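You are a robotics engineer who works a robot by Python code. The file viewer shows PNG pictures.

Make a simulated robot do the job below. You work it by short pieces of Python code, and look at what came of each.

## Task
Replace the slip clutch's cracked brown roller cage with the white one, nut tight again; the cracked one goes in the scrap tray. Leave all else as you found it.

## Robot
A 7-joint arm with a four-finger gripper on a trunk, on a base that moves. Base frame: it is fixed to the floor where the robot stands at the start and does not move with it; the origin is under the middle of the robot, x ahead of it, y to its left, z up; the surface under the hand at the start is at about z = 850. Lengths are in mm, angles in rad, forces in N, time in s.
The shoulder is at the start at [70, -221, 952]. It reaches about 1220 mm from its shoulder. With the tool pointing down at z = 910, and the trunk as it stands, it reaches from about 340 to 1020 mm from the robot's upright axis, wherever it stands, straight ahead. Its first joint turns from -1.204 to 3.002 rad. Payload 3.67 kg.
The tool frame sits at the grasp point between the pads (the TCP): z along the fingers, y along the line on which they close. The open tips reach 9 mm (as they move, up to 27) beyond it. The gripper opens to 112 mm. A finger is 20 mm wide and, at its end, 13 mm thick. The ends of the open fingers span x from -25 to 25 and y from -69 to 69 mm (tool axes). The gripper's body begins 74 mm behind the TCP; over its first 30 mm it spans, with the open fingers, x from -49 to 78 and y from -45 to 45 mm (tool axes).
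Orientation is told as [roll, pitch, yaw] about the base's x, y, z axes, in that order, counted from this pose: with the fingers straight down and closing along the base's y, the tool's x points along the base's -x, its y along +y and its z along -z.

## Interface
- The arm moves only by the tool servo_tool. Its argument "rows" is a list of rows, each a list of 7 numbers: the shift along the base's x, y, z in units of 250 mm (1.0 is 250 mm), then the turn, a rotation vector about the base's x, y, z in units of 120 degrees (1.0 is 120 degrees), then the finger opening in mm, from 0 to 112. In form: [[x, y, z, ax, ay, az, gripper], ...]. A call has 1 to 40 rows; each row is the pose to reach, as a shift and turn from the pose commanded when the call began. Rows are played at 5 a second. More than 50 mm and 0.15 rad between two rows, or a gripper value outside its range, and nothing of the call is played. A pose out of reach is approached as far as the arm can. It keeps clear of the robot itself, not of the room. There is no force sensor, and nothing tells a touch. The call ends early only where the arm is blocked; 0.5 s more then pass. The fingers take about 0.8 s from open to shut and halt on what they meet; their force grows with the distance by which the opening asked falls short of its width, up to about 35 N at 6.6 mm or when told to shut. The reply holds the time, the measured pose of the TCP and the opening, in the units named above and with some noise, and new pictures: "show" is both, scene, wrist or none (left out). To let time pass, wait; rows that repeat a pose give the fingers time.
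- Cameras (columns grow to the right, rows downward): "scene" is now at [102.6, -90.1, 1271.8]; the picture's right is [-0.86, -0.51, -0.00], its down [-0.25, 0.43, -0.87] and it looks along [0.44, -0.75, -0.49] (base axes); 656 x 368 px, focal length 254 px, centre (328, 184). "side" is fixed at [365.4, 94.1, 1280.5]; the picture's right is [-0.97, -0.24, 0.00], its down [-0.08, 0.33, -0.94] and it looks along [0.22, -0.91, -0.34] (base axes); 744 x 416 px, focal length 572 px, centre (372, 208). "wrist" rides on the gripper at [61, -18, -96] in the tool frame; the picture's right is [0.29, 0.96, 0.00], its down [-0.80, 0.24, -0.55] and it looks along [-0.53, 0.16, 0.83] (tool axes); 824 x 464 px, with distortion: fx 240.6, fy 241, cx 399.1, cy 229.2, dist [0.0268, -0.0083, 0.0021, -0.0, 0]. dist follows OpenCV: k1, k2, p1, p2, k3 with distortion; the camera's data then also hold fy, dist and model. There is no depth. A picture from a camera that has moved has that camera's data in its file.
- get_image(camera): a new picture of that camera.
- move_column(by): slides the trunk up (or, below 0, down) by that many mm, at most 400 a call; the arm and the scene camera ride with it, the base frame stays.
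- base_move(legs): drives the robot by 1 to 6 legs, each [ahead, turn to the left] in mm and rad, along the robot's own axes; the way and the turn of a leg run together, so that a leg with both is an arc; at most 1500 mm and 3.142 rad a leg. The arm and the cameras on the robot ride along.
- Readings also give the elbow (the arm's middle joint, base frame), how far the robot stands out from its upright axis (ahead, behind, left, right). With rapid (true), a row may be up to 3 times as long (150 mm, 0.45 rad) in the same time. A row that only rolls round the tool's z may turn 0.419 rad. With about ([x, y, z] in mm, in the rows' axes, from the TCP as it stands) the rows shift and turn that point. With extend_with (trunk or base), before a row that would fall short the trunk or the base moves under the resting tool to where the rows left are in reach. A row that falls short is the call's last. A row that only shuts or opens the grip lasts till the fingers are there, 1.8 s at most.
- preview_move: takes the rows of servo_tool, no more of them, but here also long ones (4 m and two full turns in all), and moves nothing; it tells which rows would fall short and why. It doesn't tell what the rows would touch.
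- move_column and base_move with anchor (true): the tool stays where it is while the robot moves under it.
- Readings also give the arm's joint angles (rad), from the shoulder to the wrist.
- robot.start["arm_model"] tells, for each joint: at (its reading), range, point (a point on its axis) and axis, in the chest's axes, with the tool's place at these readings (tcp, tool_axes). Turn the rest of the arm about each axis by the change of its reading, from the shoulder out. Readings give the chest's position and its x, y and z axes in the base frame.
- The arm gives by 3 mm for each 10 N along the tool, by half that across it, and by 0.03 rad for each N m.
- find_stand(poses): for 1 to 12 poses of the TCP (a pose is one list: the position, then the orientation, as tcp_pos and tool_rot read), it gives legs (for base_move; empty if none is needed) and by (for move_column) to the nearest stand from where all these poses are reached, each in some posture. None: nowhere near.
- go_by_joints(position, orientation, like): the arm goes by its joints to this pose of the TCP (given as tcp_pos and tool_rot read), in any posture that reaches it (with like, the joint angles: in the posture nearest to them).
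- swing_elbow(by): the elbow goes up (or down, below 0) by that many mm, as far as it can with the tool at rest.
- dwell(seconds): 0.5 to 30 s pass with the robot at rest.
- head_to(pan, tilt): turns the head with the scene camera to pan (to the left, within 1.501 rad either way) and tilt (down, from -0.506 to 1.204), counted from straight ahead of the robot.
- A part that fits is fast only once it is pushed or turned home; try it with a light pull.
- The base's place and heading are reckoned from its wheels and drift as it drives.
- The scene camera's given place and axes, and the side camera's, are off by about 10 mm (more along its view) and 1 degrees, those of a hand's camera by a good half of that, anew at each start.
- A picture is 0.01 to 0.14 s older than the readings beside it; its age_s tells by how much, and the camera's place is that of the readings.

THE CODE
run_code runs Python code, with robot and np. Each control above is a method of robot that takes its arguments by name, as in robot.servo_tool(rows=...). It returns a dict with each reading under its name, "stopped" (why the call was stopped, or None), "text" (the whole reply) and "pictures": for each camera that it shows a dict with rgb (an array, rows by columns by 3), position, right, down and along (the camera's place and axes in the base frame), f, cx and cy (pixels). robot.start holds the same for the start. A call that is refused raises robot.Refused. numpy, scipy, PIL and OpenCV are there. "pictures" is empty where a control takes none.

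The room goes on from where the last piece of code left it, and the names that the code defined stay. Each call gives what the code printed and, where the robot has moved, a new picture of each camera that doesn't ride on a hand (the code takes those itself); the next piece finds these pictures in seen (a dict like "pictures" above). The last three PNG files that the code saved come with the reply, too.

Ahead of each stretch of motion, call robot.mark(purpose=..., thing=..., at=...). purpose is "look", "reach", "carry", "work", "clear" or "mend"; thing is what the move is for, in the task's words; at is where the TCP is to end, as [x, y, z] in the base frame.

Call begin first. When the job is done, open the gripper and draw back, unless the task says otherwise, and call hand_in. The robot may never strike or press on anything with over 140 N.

Request:
begin()

```text
The code runs in /workdir/runs/start0.
t: 0.0
tcp_pos: [749.4, -462.4, 1117.3]
tool_rot: [-0.001, 0.001, -0.002]
grip_width: 112.1
joint angles: [2.744, 0.133, -0.316, 1.381, 0.003, -1.342, -0.342]
elbow: [302.0, -302.3, 1411.3]
trunk travel left (down, up): [-400.0, 440.0]
robot x, y, heading: [-2.0, 0.1, -0.001]
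stands out: [805.0, 280.0, 300.0, 540.0]
chest position: [0.4, -1.0, 951.8]
chest axes: [[1.0, 0.0, -0.0002], [0.0, 1.0, 0.0004], [0.0002, -0.0004, 1.0]]
head pan, tilt: [-1.04, 0.515]
at 0 s; pictures: scene, side
```

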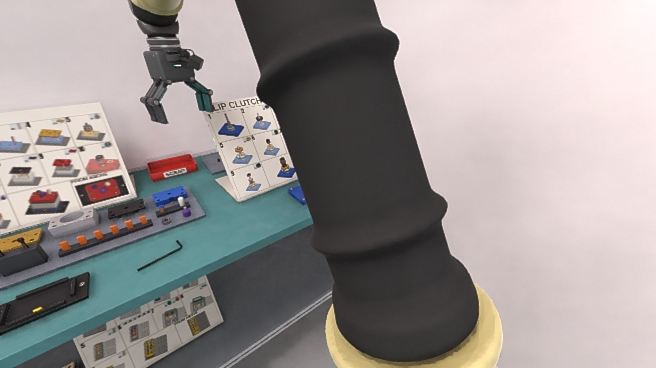

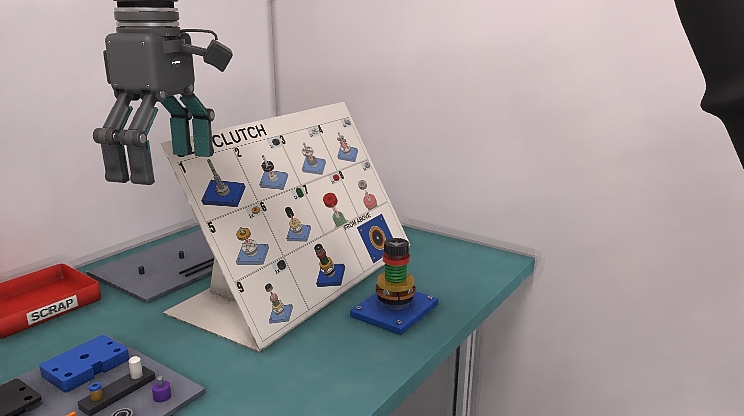

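```python
from PIL import Image
import json
print(robot.start.keys())
for k,v in robot.start.items():
    if k not in('pictures',): print(k, v)
def save(p,name,scale=2,crop=None):
    im=Image.fromarray(p['rgb'])
    if crop: im=im.crop(crop)
    im=im.resize((int(im.width*scale),int(im.height*scale)),Image.LANCZOS)
    im.save(name)
r=robot.get_image(camera='wrist'); w=r['pictures']['wrist']
print({k:v for k,v in w.items() if k!='rgb'})
save(w,'w.png',2)
s=robot.get_image(camera='side')['pictures']['side']
print({k:v for k,v in s.items() if k!='rgb'})
save(s,'s1.png',5,(150,90,450,360))
save(s,'s2.png',6,(0,230,240,416))
```

```text
dict_keys(['stopped', 'text', 't', 'tcp_pos', 'tool_rot', 'grip_width', 'joint angles', 'elbow', 'trunk travel left (down, up)', 'robot x, y, heading', 'stands out', 'chest position', 'chest axes', 'head pan, tilt', 'pictures', 'arm_model'])
stopped None
text t: 0.0
tcp_pos: [749.4, -462.4, 1117.3]
tool_rot: [-0.001, 0.001, -0.002]
grip_width: 112.1
joint angles: [2.744, 0.133, -0.316, 1.381, 0.003, -1.342, -0.342]
elbow: [302.0, -302.3, 1411.3]
trunk travel left (down, up): [-400.0, 440.0]
robot x, y, heading: [-2.0, 0.1, -0.001]
stands out: [805.0, 280.0, 300.0, 540.0]
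chest position: [0.4, -1.0, 951.8]
chest axes: [[1.0, 0.0, -0.0002], [0.0, 1.0, 0.0004], [0.0002, -0.0004, 1.0]]
head pan, tilt: [-1.04, 0.515]
t 0.0
tcp_pos [749.4, -462.4, 1117.3]
tool_rot [-0.001, 0.001, -0.002]
grip_width 112.1
joint angles [2.744, 0.133, -0.316, 1.381, 0.003, -1.342, -0.342]
elbow [302.0, -302.3, 1411.3]
trunk travel left (down, up) [-400.0, 440.0]
robot x, y, heading [-2.0, 0.1, -0.001]
stands out [805.0, 280.0, 300.0, 540.0]
chest position [0.4, -1.0, 951.8]
chest axes [[1.0, 0.0, -0.0002], [0.0, 1.0, 0.0004], [0.0002, -0.0004, 1.0]]
head pan, tilt [-1.04, 0.515]
arm_model {'at': [2.74366, 0.13334, -0.31538, 1.38021, 0.00384, -1.34268, -0.34208], 'range': [[-1.15192, 2.96706], [-0.40143, 2.56563], [-2.56563, 2.56563], [0.03491, 2.51327], [-2.86234, 2.86234], [-2.00713, 2.00713], [-3.00197, 3.00197]], 'point': [[69.8, -135.8, 0.2], [69.8, -221.1, 0.2], [129.7, -241.8, 142.7], [301.0, -301.3, 460.5], [449.7, -354.2, 461.4], [749.2, -460.9, 387.8], [749.3, -461.0, 332.8]], 'axis': [[0.0, -1.0, 0.0004], [0.9219, -0.0002, -0.3874], [0.384, -0.1326, 0.9138], [0.3349, 0.9422, -0.004], [0.9176, -0.3271, -0.2257], [-0.3357, -0.942, 0.0003], [0.0003, -0.0005, -1.0]], 'slides': [False, False, False, False, False, False, False], 'tcp': [749.3, -461.0, 166.3], 'tool_axes': [[-1.0, 0.0003, -0.0003], [0.0003, 1.0, -0.0005], [0.0003, -0.0005, -1.0]]}
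{'position': array([ 689.3, -480.3, 1214.8]), 'right': array([-0.2874,  0.9578,  0.001 ]), 'down': array([0.7975, 0.2387, 0.5542]), 'along': array([ 0.5306,  0.16  , -0.8325]), 'f': 240.6, 'cx': 399.1, 'cy': 229.2, 'fy': 241.0, 'dist': array([ 0.0268, -0.0083,  0.0021, -0.    ,  0.    ]), 'model': 'radial', 'age_s': 0.028}
{'position': array([ 365.4,   94.1, 1280.5]), 'right': array([-0.971 , -0.2389,  0.    ]), 'down': array([-0.0812,  0.3302, -0.9404]), 'along': array([ 0.2247, -0.9132, -0.34  ]), 'f': 571.5, 'cx': 372.0, 'cy': 208.0, 'age_s': 0.1}
at 0 s; pictures: w.png, s1.png, s2.png
```

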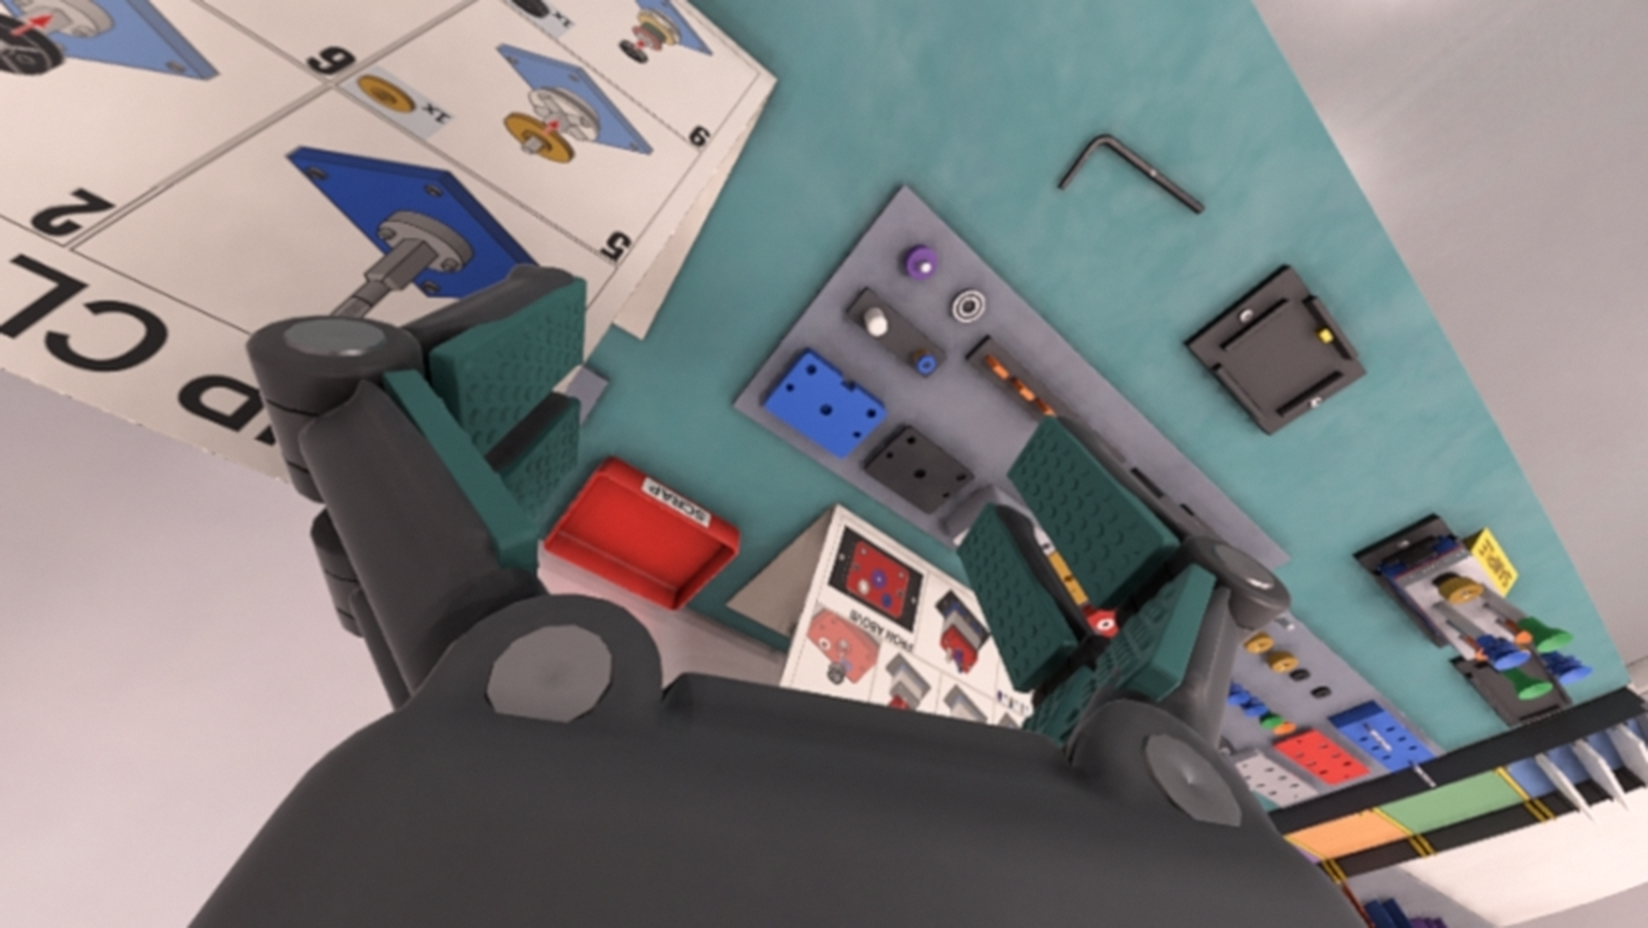

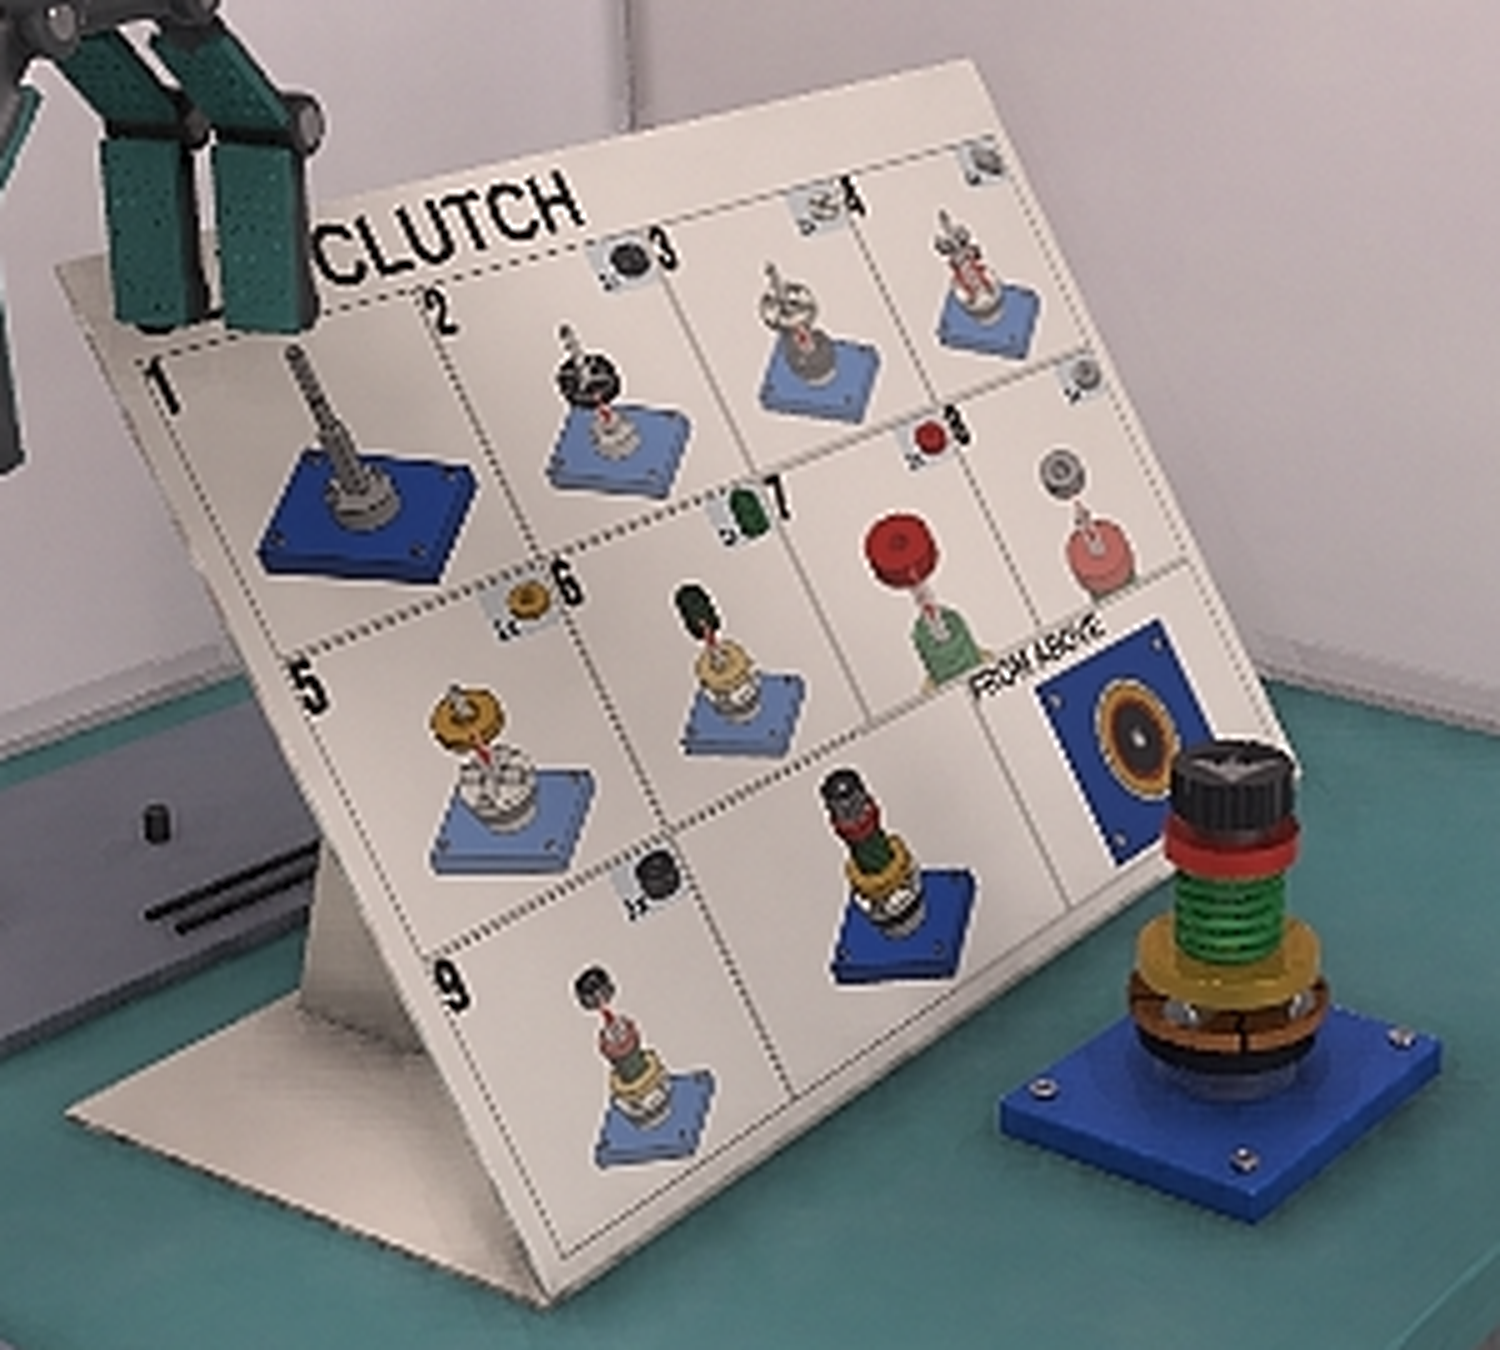

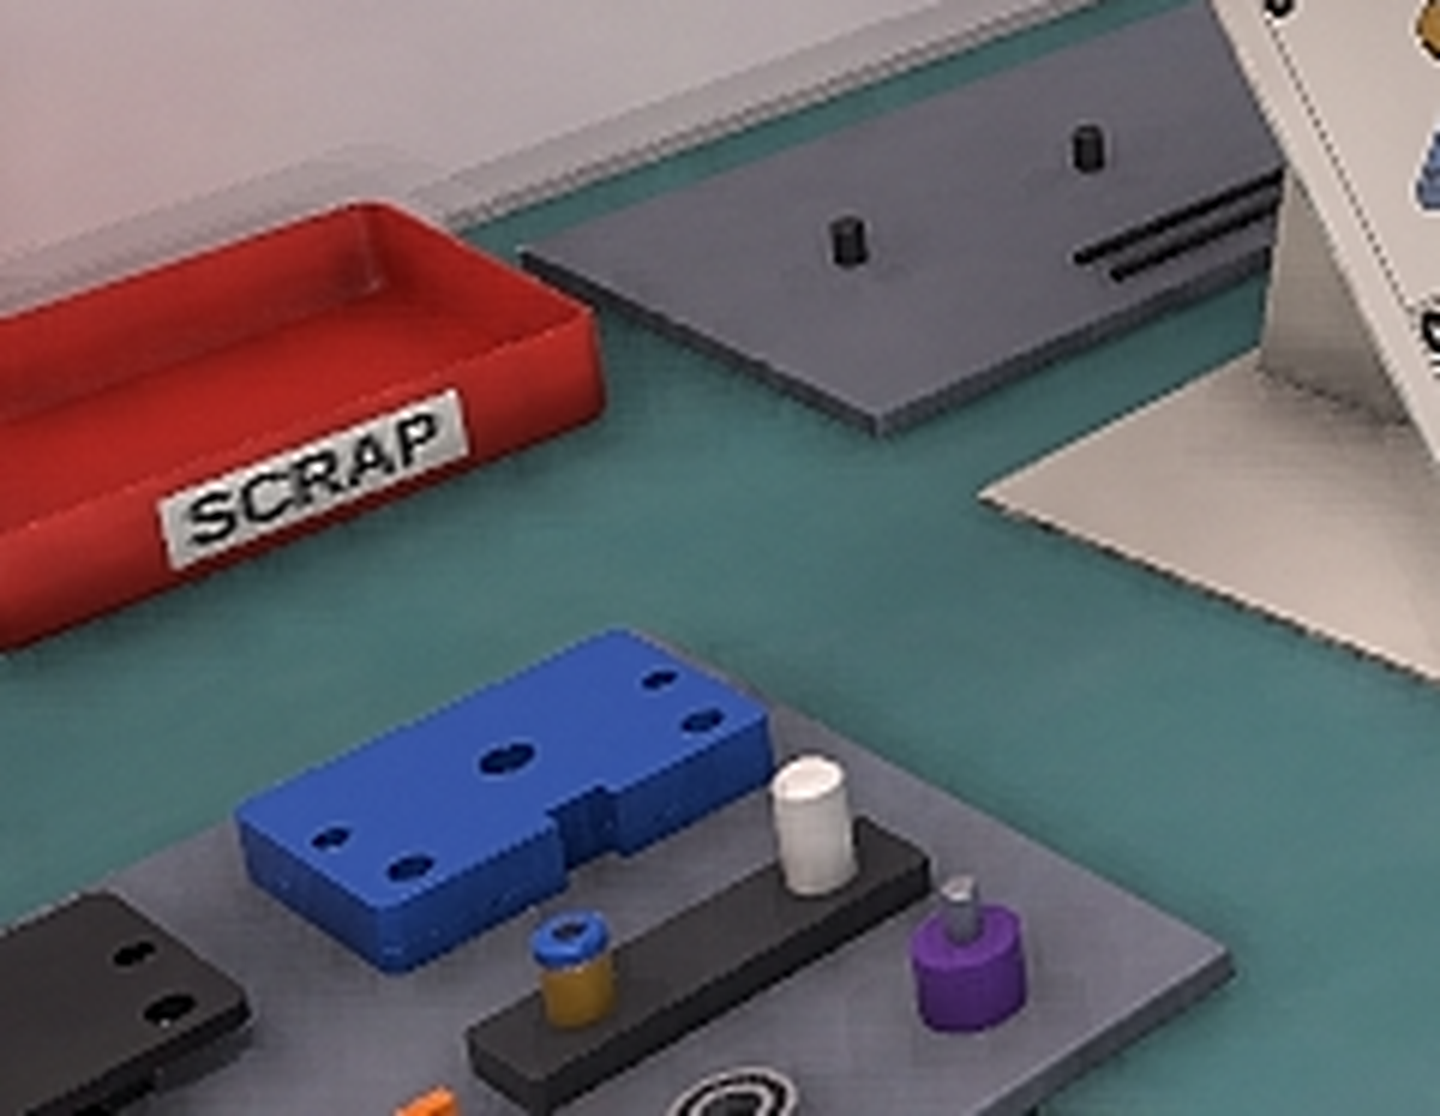

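```python
import cv2
from scipy.spatial.transform import Rotation as Rot
def ray(p,u,v):
    if 'dist' in p and p.get('dist') is not None:
        K=np.array([[p['f'],0,p['cx']],[0,p.get('fy',p['f']),p['cy']],[0,0,1]])
        x,y=cv2.undistortPoints(np.array([[[u,v]]],float),K,np.array(p['dist'],float))[0,0]
    else:
        x=(u-p['cx'])/p['f']; y=(v-p['cy'])/p['f']
    d=np.array(p['along'])+x*np.array(p['right'])+y*np.array(p['down'])
    return d/np.linalg.norm(d)
def onz(p,u,v,z):
    d=ray(p,u,v); o=np.array(p['position']); return o+d*(z-o[2])/d[2]
def proj(p,X):
    X=np.asarray(X,float); D=X-np.array(p['position'])
    z=D@np.array(p['along']); x=D@np.array(p['right'])/z; y=D@np.array(p['down'])/z
    if 'dist' in p and p.get('dist') is not None:
        k1,k2,p1,p2,k3=p['dist']; r2=x*x+y*y; f=1+k1*r2+k2*r2*r2+k3*r2**3
        x,y=x*f+2*p1*x*y+p2*(r2+2*x*x), y*f+p1*(r2+2*y*y)+2*p2*x*y
    return np.stack([p['cx']+p['f']*x,p['cy']+p.get('fy',p['f'])*y],-1)
def grab(cam,n=6):
    ps=[robot.get_image(camera=cam)['pictures'][cam] for i in range(n)]
    p=dict(ps[-1]); p['rgb']=np.clip(np.mean([q['rgb'].astype(float) for q in ps],0)+.5,0,255).astype(np.uint8)
    for k in('position','right','down','along'): p[k]=np.mean([q[k] for q in ps],0)
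    return p
def topview(p,x0,x1,y0,y1,z,s=1.0):
    # picture: up=+x, left=+y
    xs=np.arange(x1,x0,-1/s); ys=np.arange(y1,y0,-1/s)
    X,Y=np.meshgrid(xs,ys,indexing='ij'); P=np.stack([X,Y,np.full_like(X,z)],-1)
    uv=proj(p,P).astype(np.float32)
    zz=(P-np.array(p['position']))@np.array(p['along'])
    im=cv2.remap(p['rgb'],uv[...,0],uv[...,1],cv2.INTER_CUBIC)
    im[zz<=0]=0
    return im
def gridded(im,x0,x1,y0,y1,s,step=100):
    im=im.copy()
    for x in range(int(np.ceil(x0/step))*step,int(x1),step):
        r=int((x1-x)*s); cv2.line(im,(0,r),(im.shape[1],r),(255,255,0),1); cv2.putText(im,str(x),(2,r-2),0,.45,(255,0,0),1)
    for y in range(int(np.ceil(y0/step))*step,int(y1),step):
        c=int((y1-y)*s); cv2.line(im,(c,0),(c,im.shape[0]),(255,255,0),1); cv2.putText(im,str(y),(c+2,12),0,.45,(255,0,0),1)
    return im
S0=grab('side'); W0=grab('wrist'); C0=grab('scene')
b=(200,1300,-1100,100)
Image.fromarray(gridded(topview(S0,*b,850,1),*b,1)).save('t1.png')
Image.fromarray(gridded(topview(W0,*b,850,1),*b,1)).save('t2.png')
save(C0,'c.png',4,(0,80,340,300))
```

```text
at 0 s; pictures: t1.png, t2.png, c.png
```

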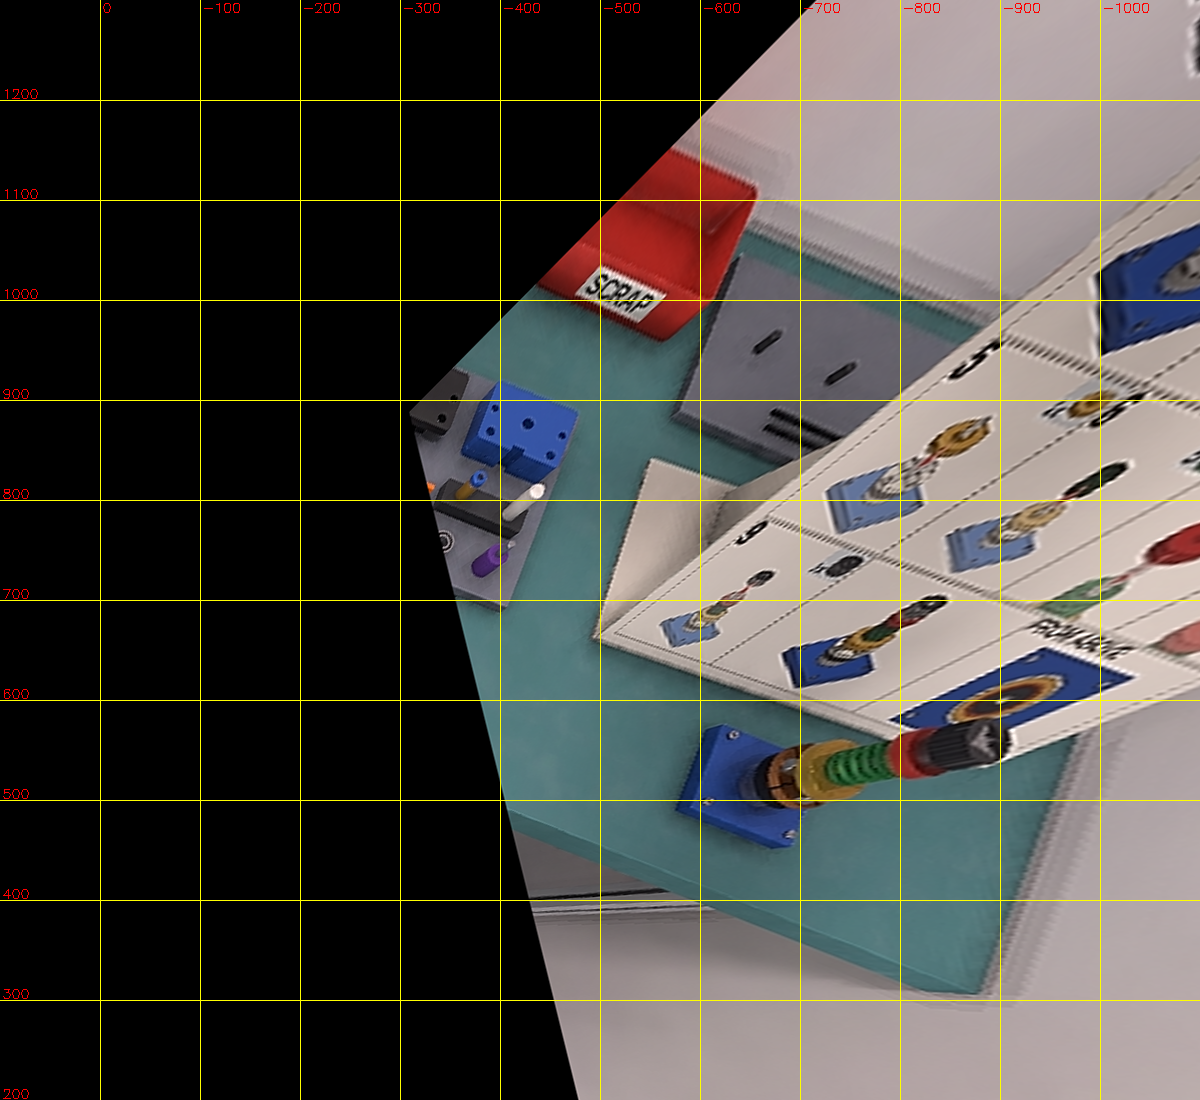

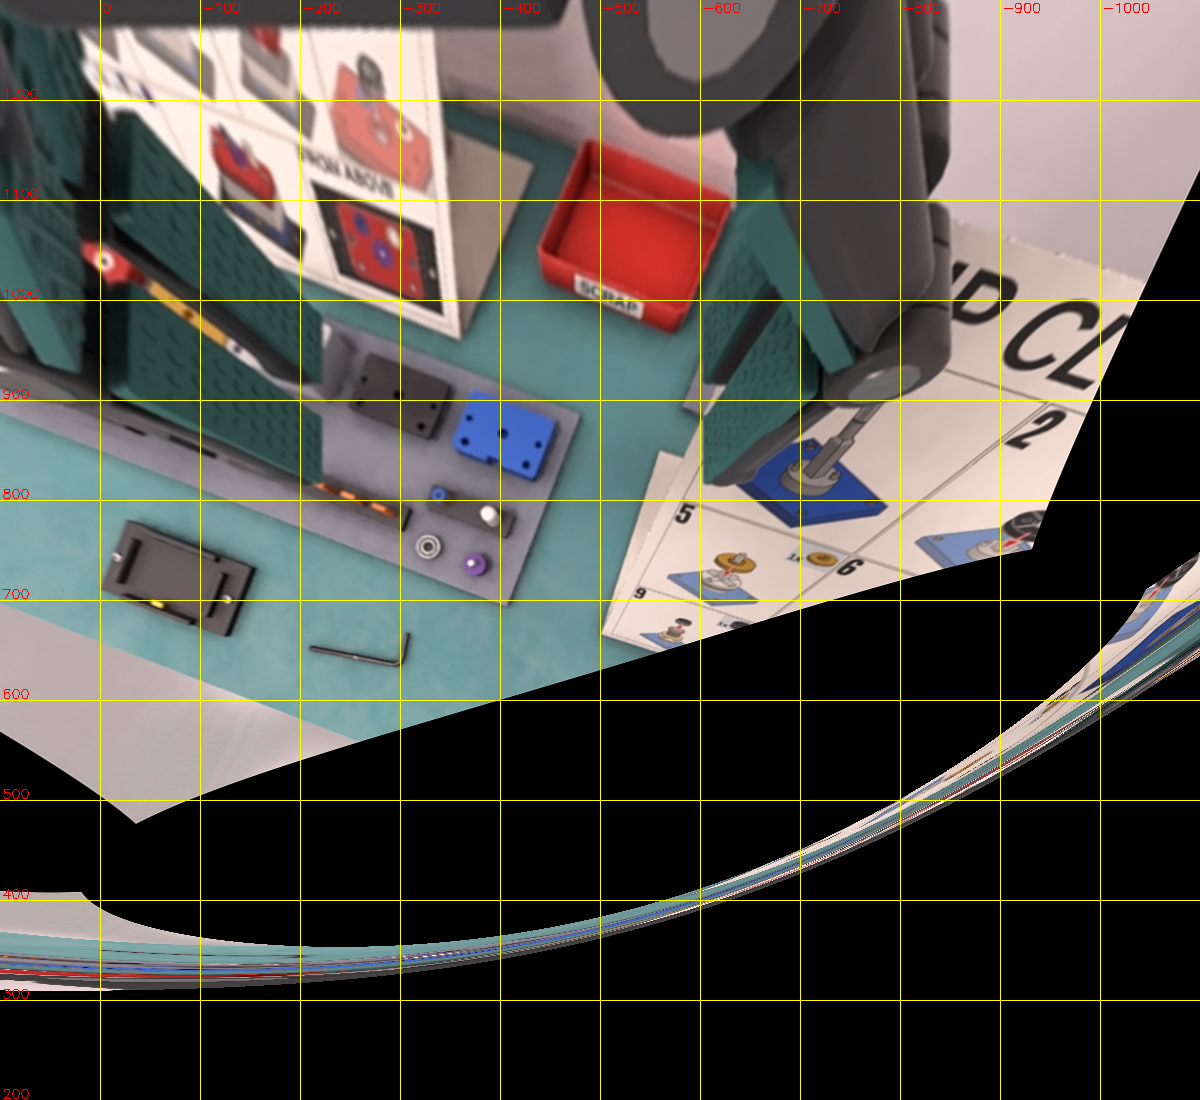

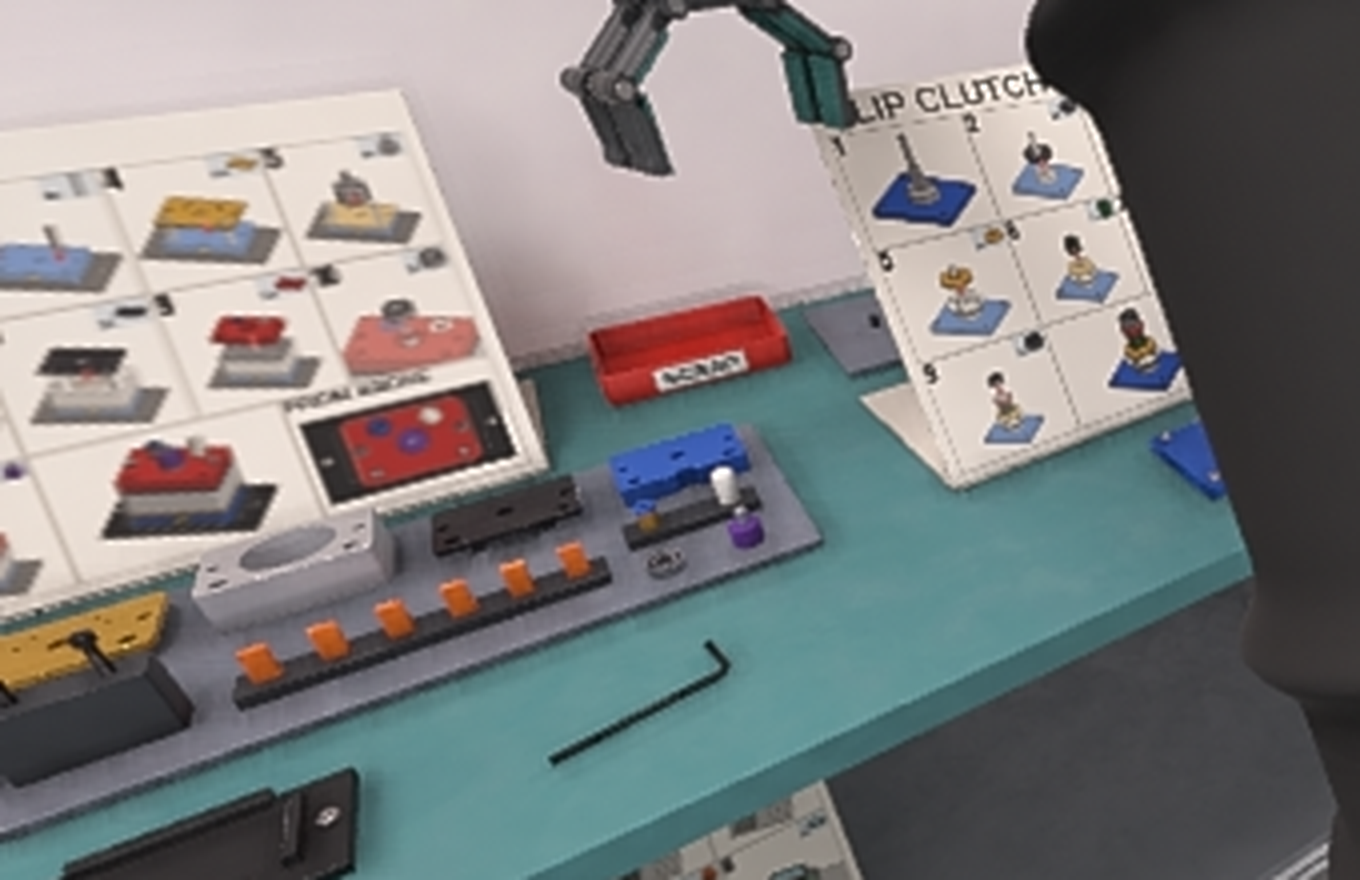

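```python
S0=grab('side',16)
save(S0,'s1.png',12,(340,225,450,340))
save(S0,'s2.png',10,(240,110,380,215))
save(S0,'s3.png',10,(220,165,400,330))
def tri(obs):
    A=np.zeros((3,3)); b=np.zeros(3)
    for p,u,v in obs:
        d=ray(p,u,v); M=np.eye(3)-np.outer(d,d); A+=M; b+=M@np.array(p['position'])
    X=np.linalg.solve(A,b)
    return X,[np.round(proj(p,X)-[u,v],1) for p,u,v in obs]
print(tri([(S0,259,350.5),(W0,387.5,39.5),(C0,238.5,201.7)]))
print(tri([(S0,204.5,389.5),(W0,452,92),(C0,205,214.5)]))
print(tri([(S0,161,143),(C0,201,105)]))
```

```text
(array([ 665.61997799, -504.32919227,  843.47594764]), [array([ 1.7, -0.9]), array([-2.2, -1.6]), array([-1.6,  0.7])])
(array([ 692.94752638, -408.53700829,  847.21338411]), [array([ 1.1, -0.9]), array([-1.9, -2.1]), array([-1.9,  0.5])])
(array([ 818.032703  , -564.94585755, 1103.14225463]), [array([-0. , -0.5]), array([0. , 0.2])])
at 0 s; pictures: s1.png, s2.png, s3.png
```

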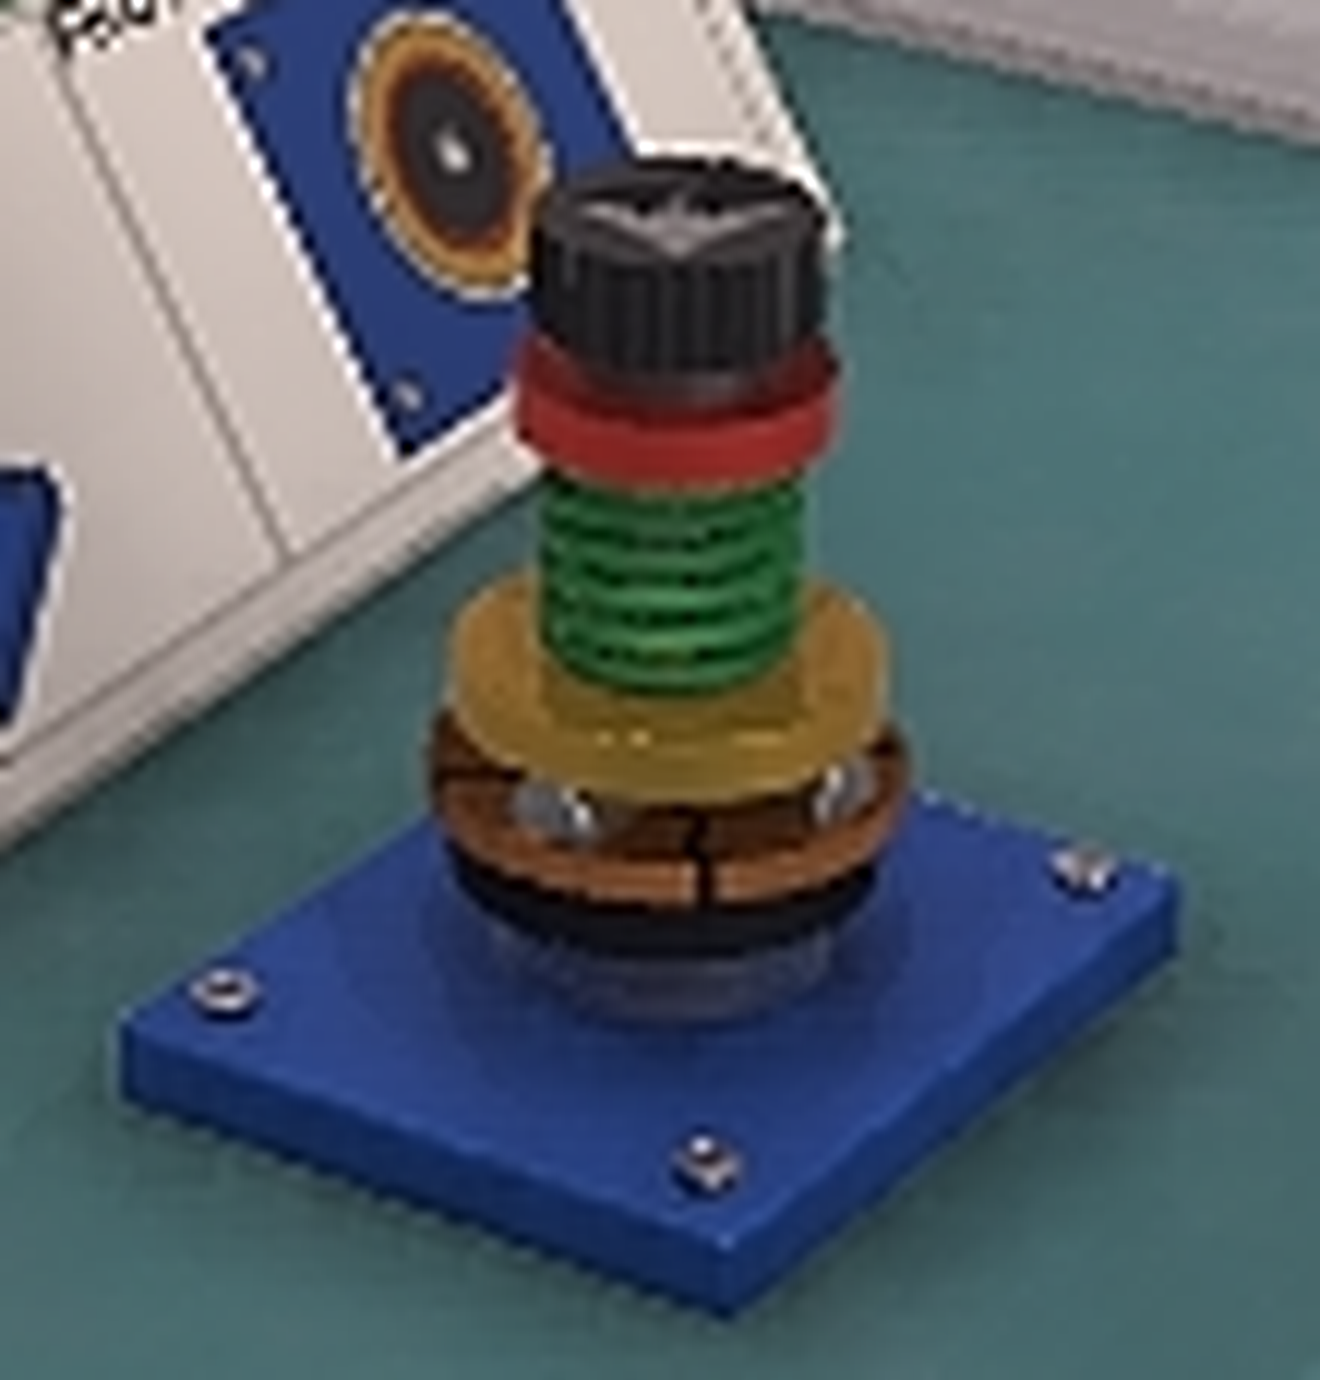

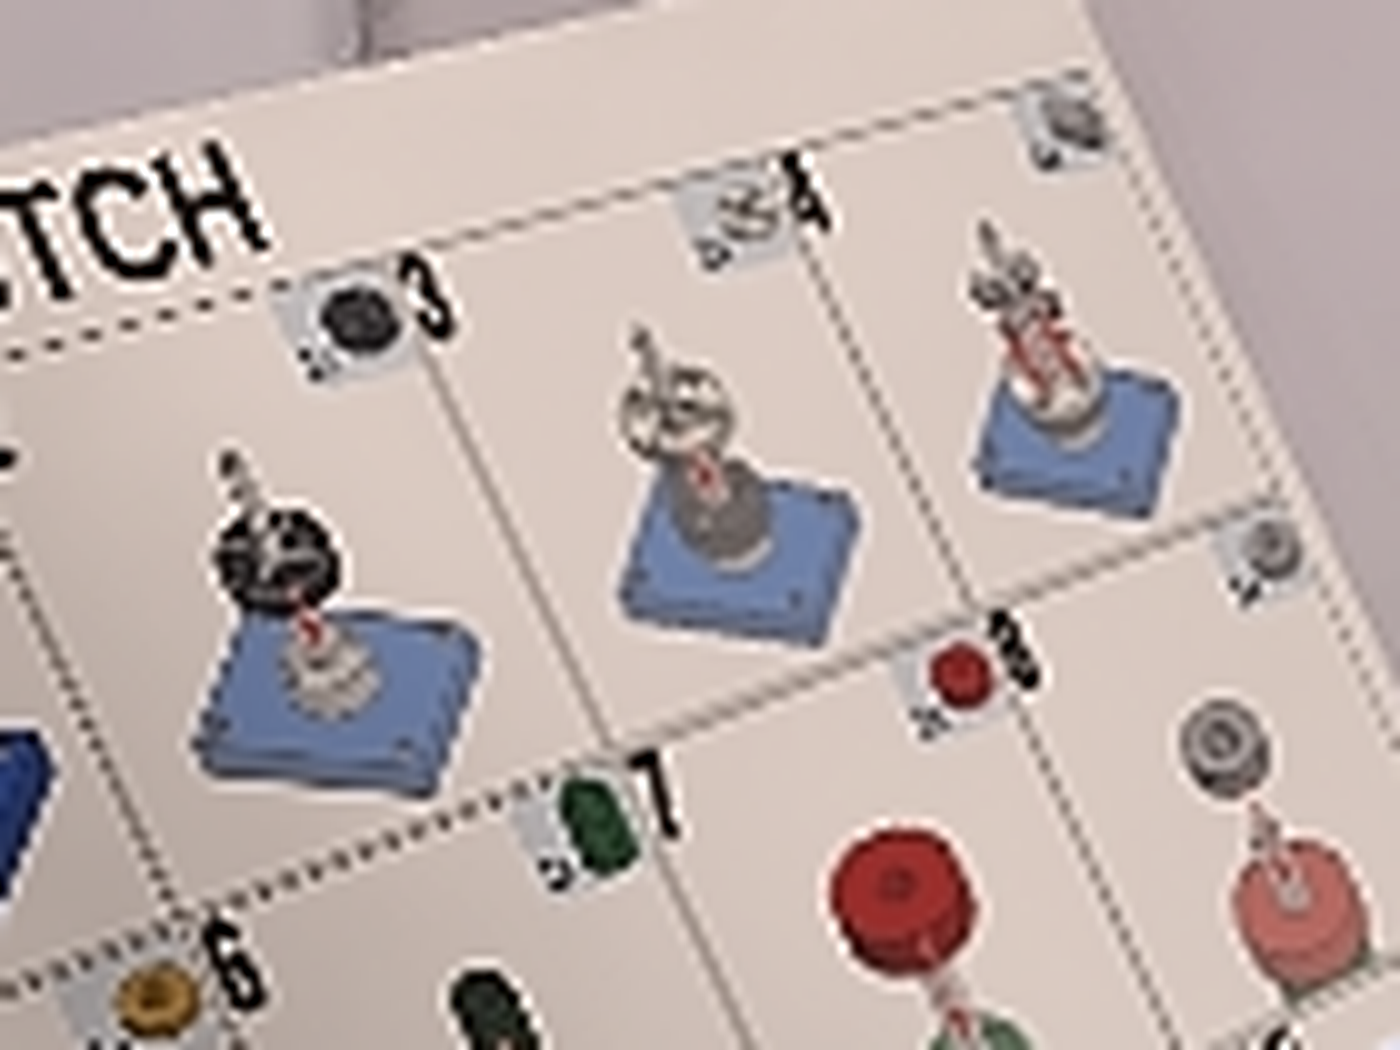

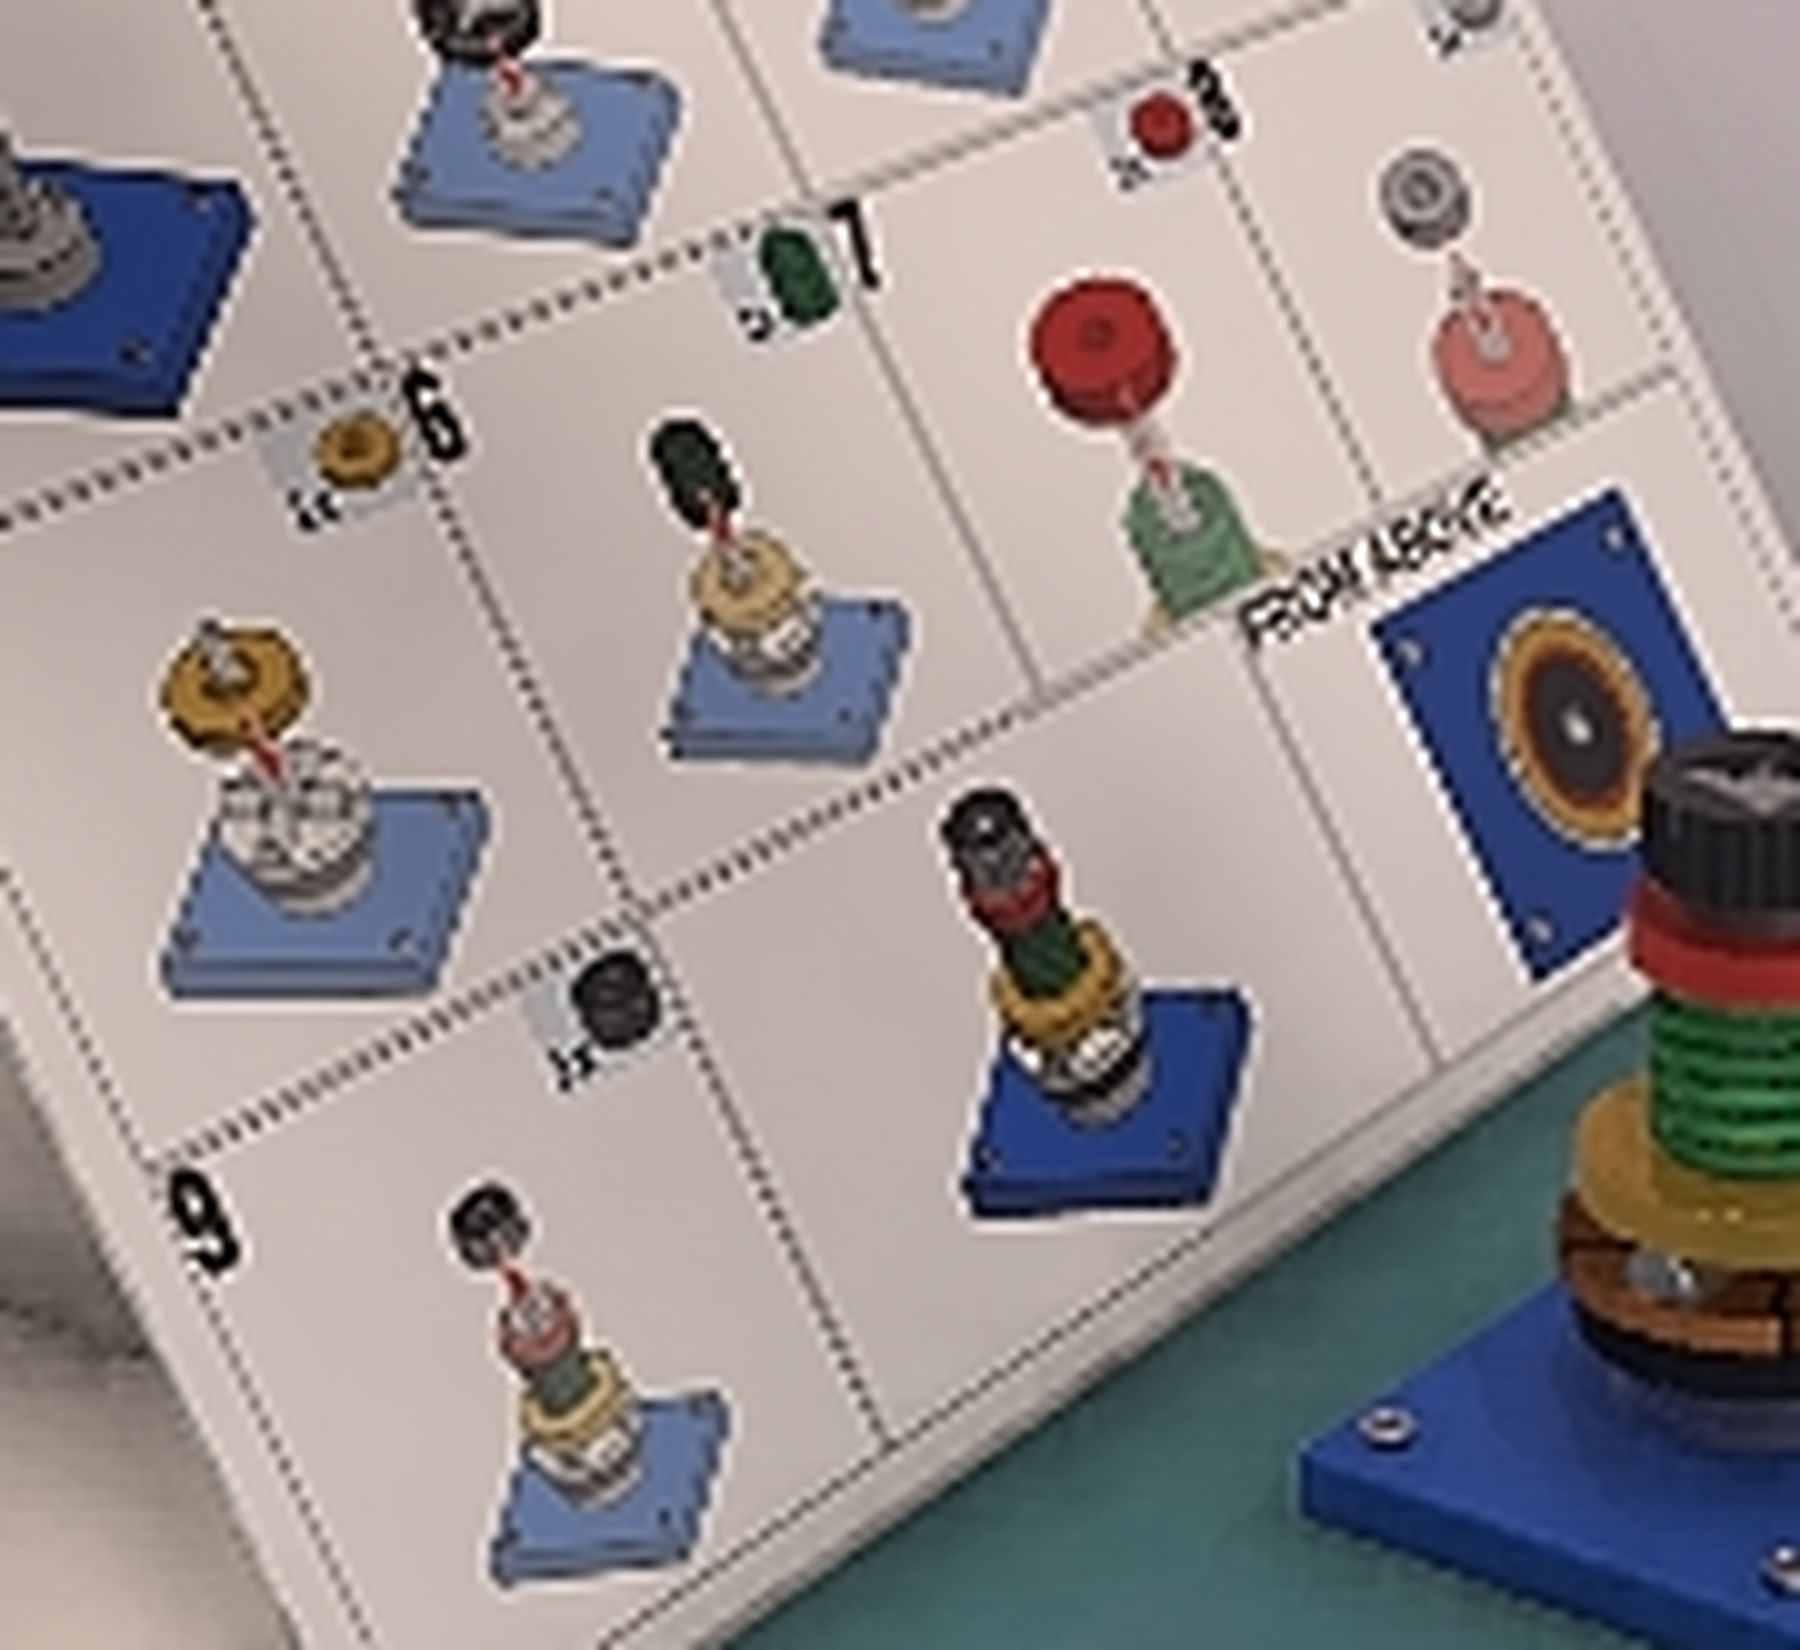

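```python
robot.mark(purpose='look',thing='floor between base and bench',at=[749,-462,1117])
r=robot.head_to(pan=-0.35,tilt=1.1); print(r['text'])
C1=grab('scene'); save(C1,'c.png',2.5)
b=(-100,1000,-800,600)
Image.fromarray(gridded(topview(C1,*b,0,1),*b,1)).save('t1.png')
```

```text
t: 1.5
tcp_pos: [749.4, -462.4, 1117.3]
tool_rot: [-0.001, 0.001, -0.002]
grip_width: 112.1
joint angles: [2.744, 0.133, -0.316, 1.381, 0.003, -1.342, -0.342]
elbow: [302.0, -302.3, 1411.3]
trunk travel left (down, up): [-400.0, 440.0]
robot x, y, heading: [-2.0, 0.1, -0.001]
stands out: [805.0, 280.0, 300.0, 540.0]
chest position: [0.4, -1.0, 951.8]
chest axes: [[1.0, 0.0, -0.0002], [0.0, 1.0, 0.0004], [0.0002, -0.0004, 1.0]]
head pan, tilt: [-0.351, 1.098]
at 1 s; pictures: scene, side, c.png, t1.png
```

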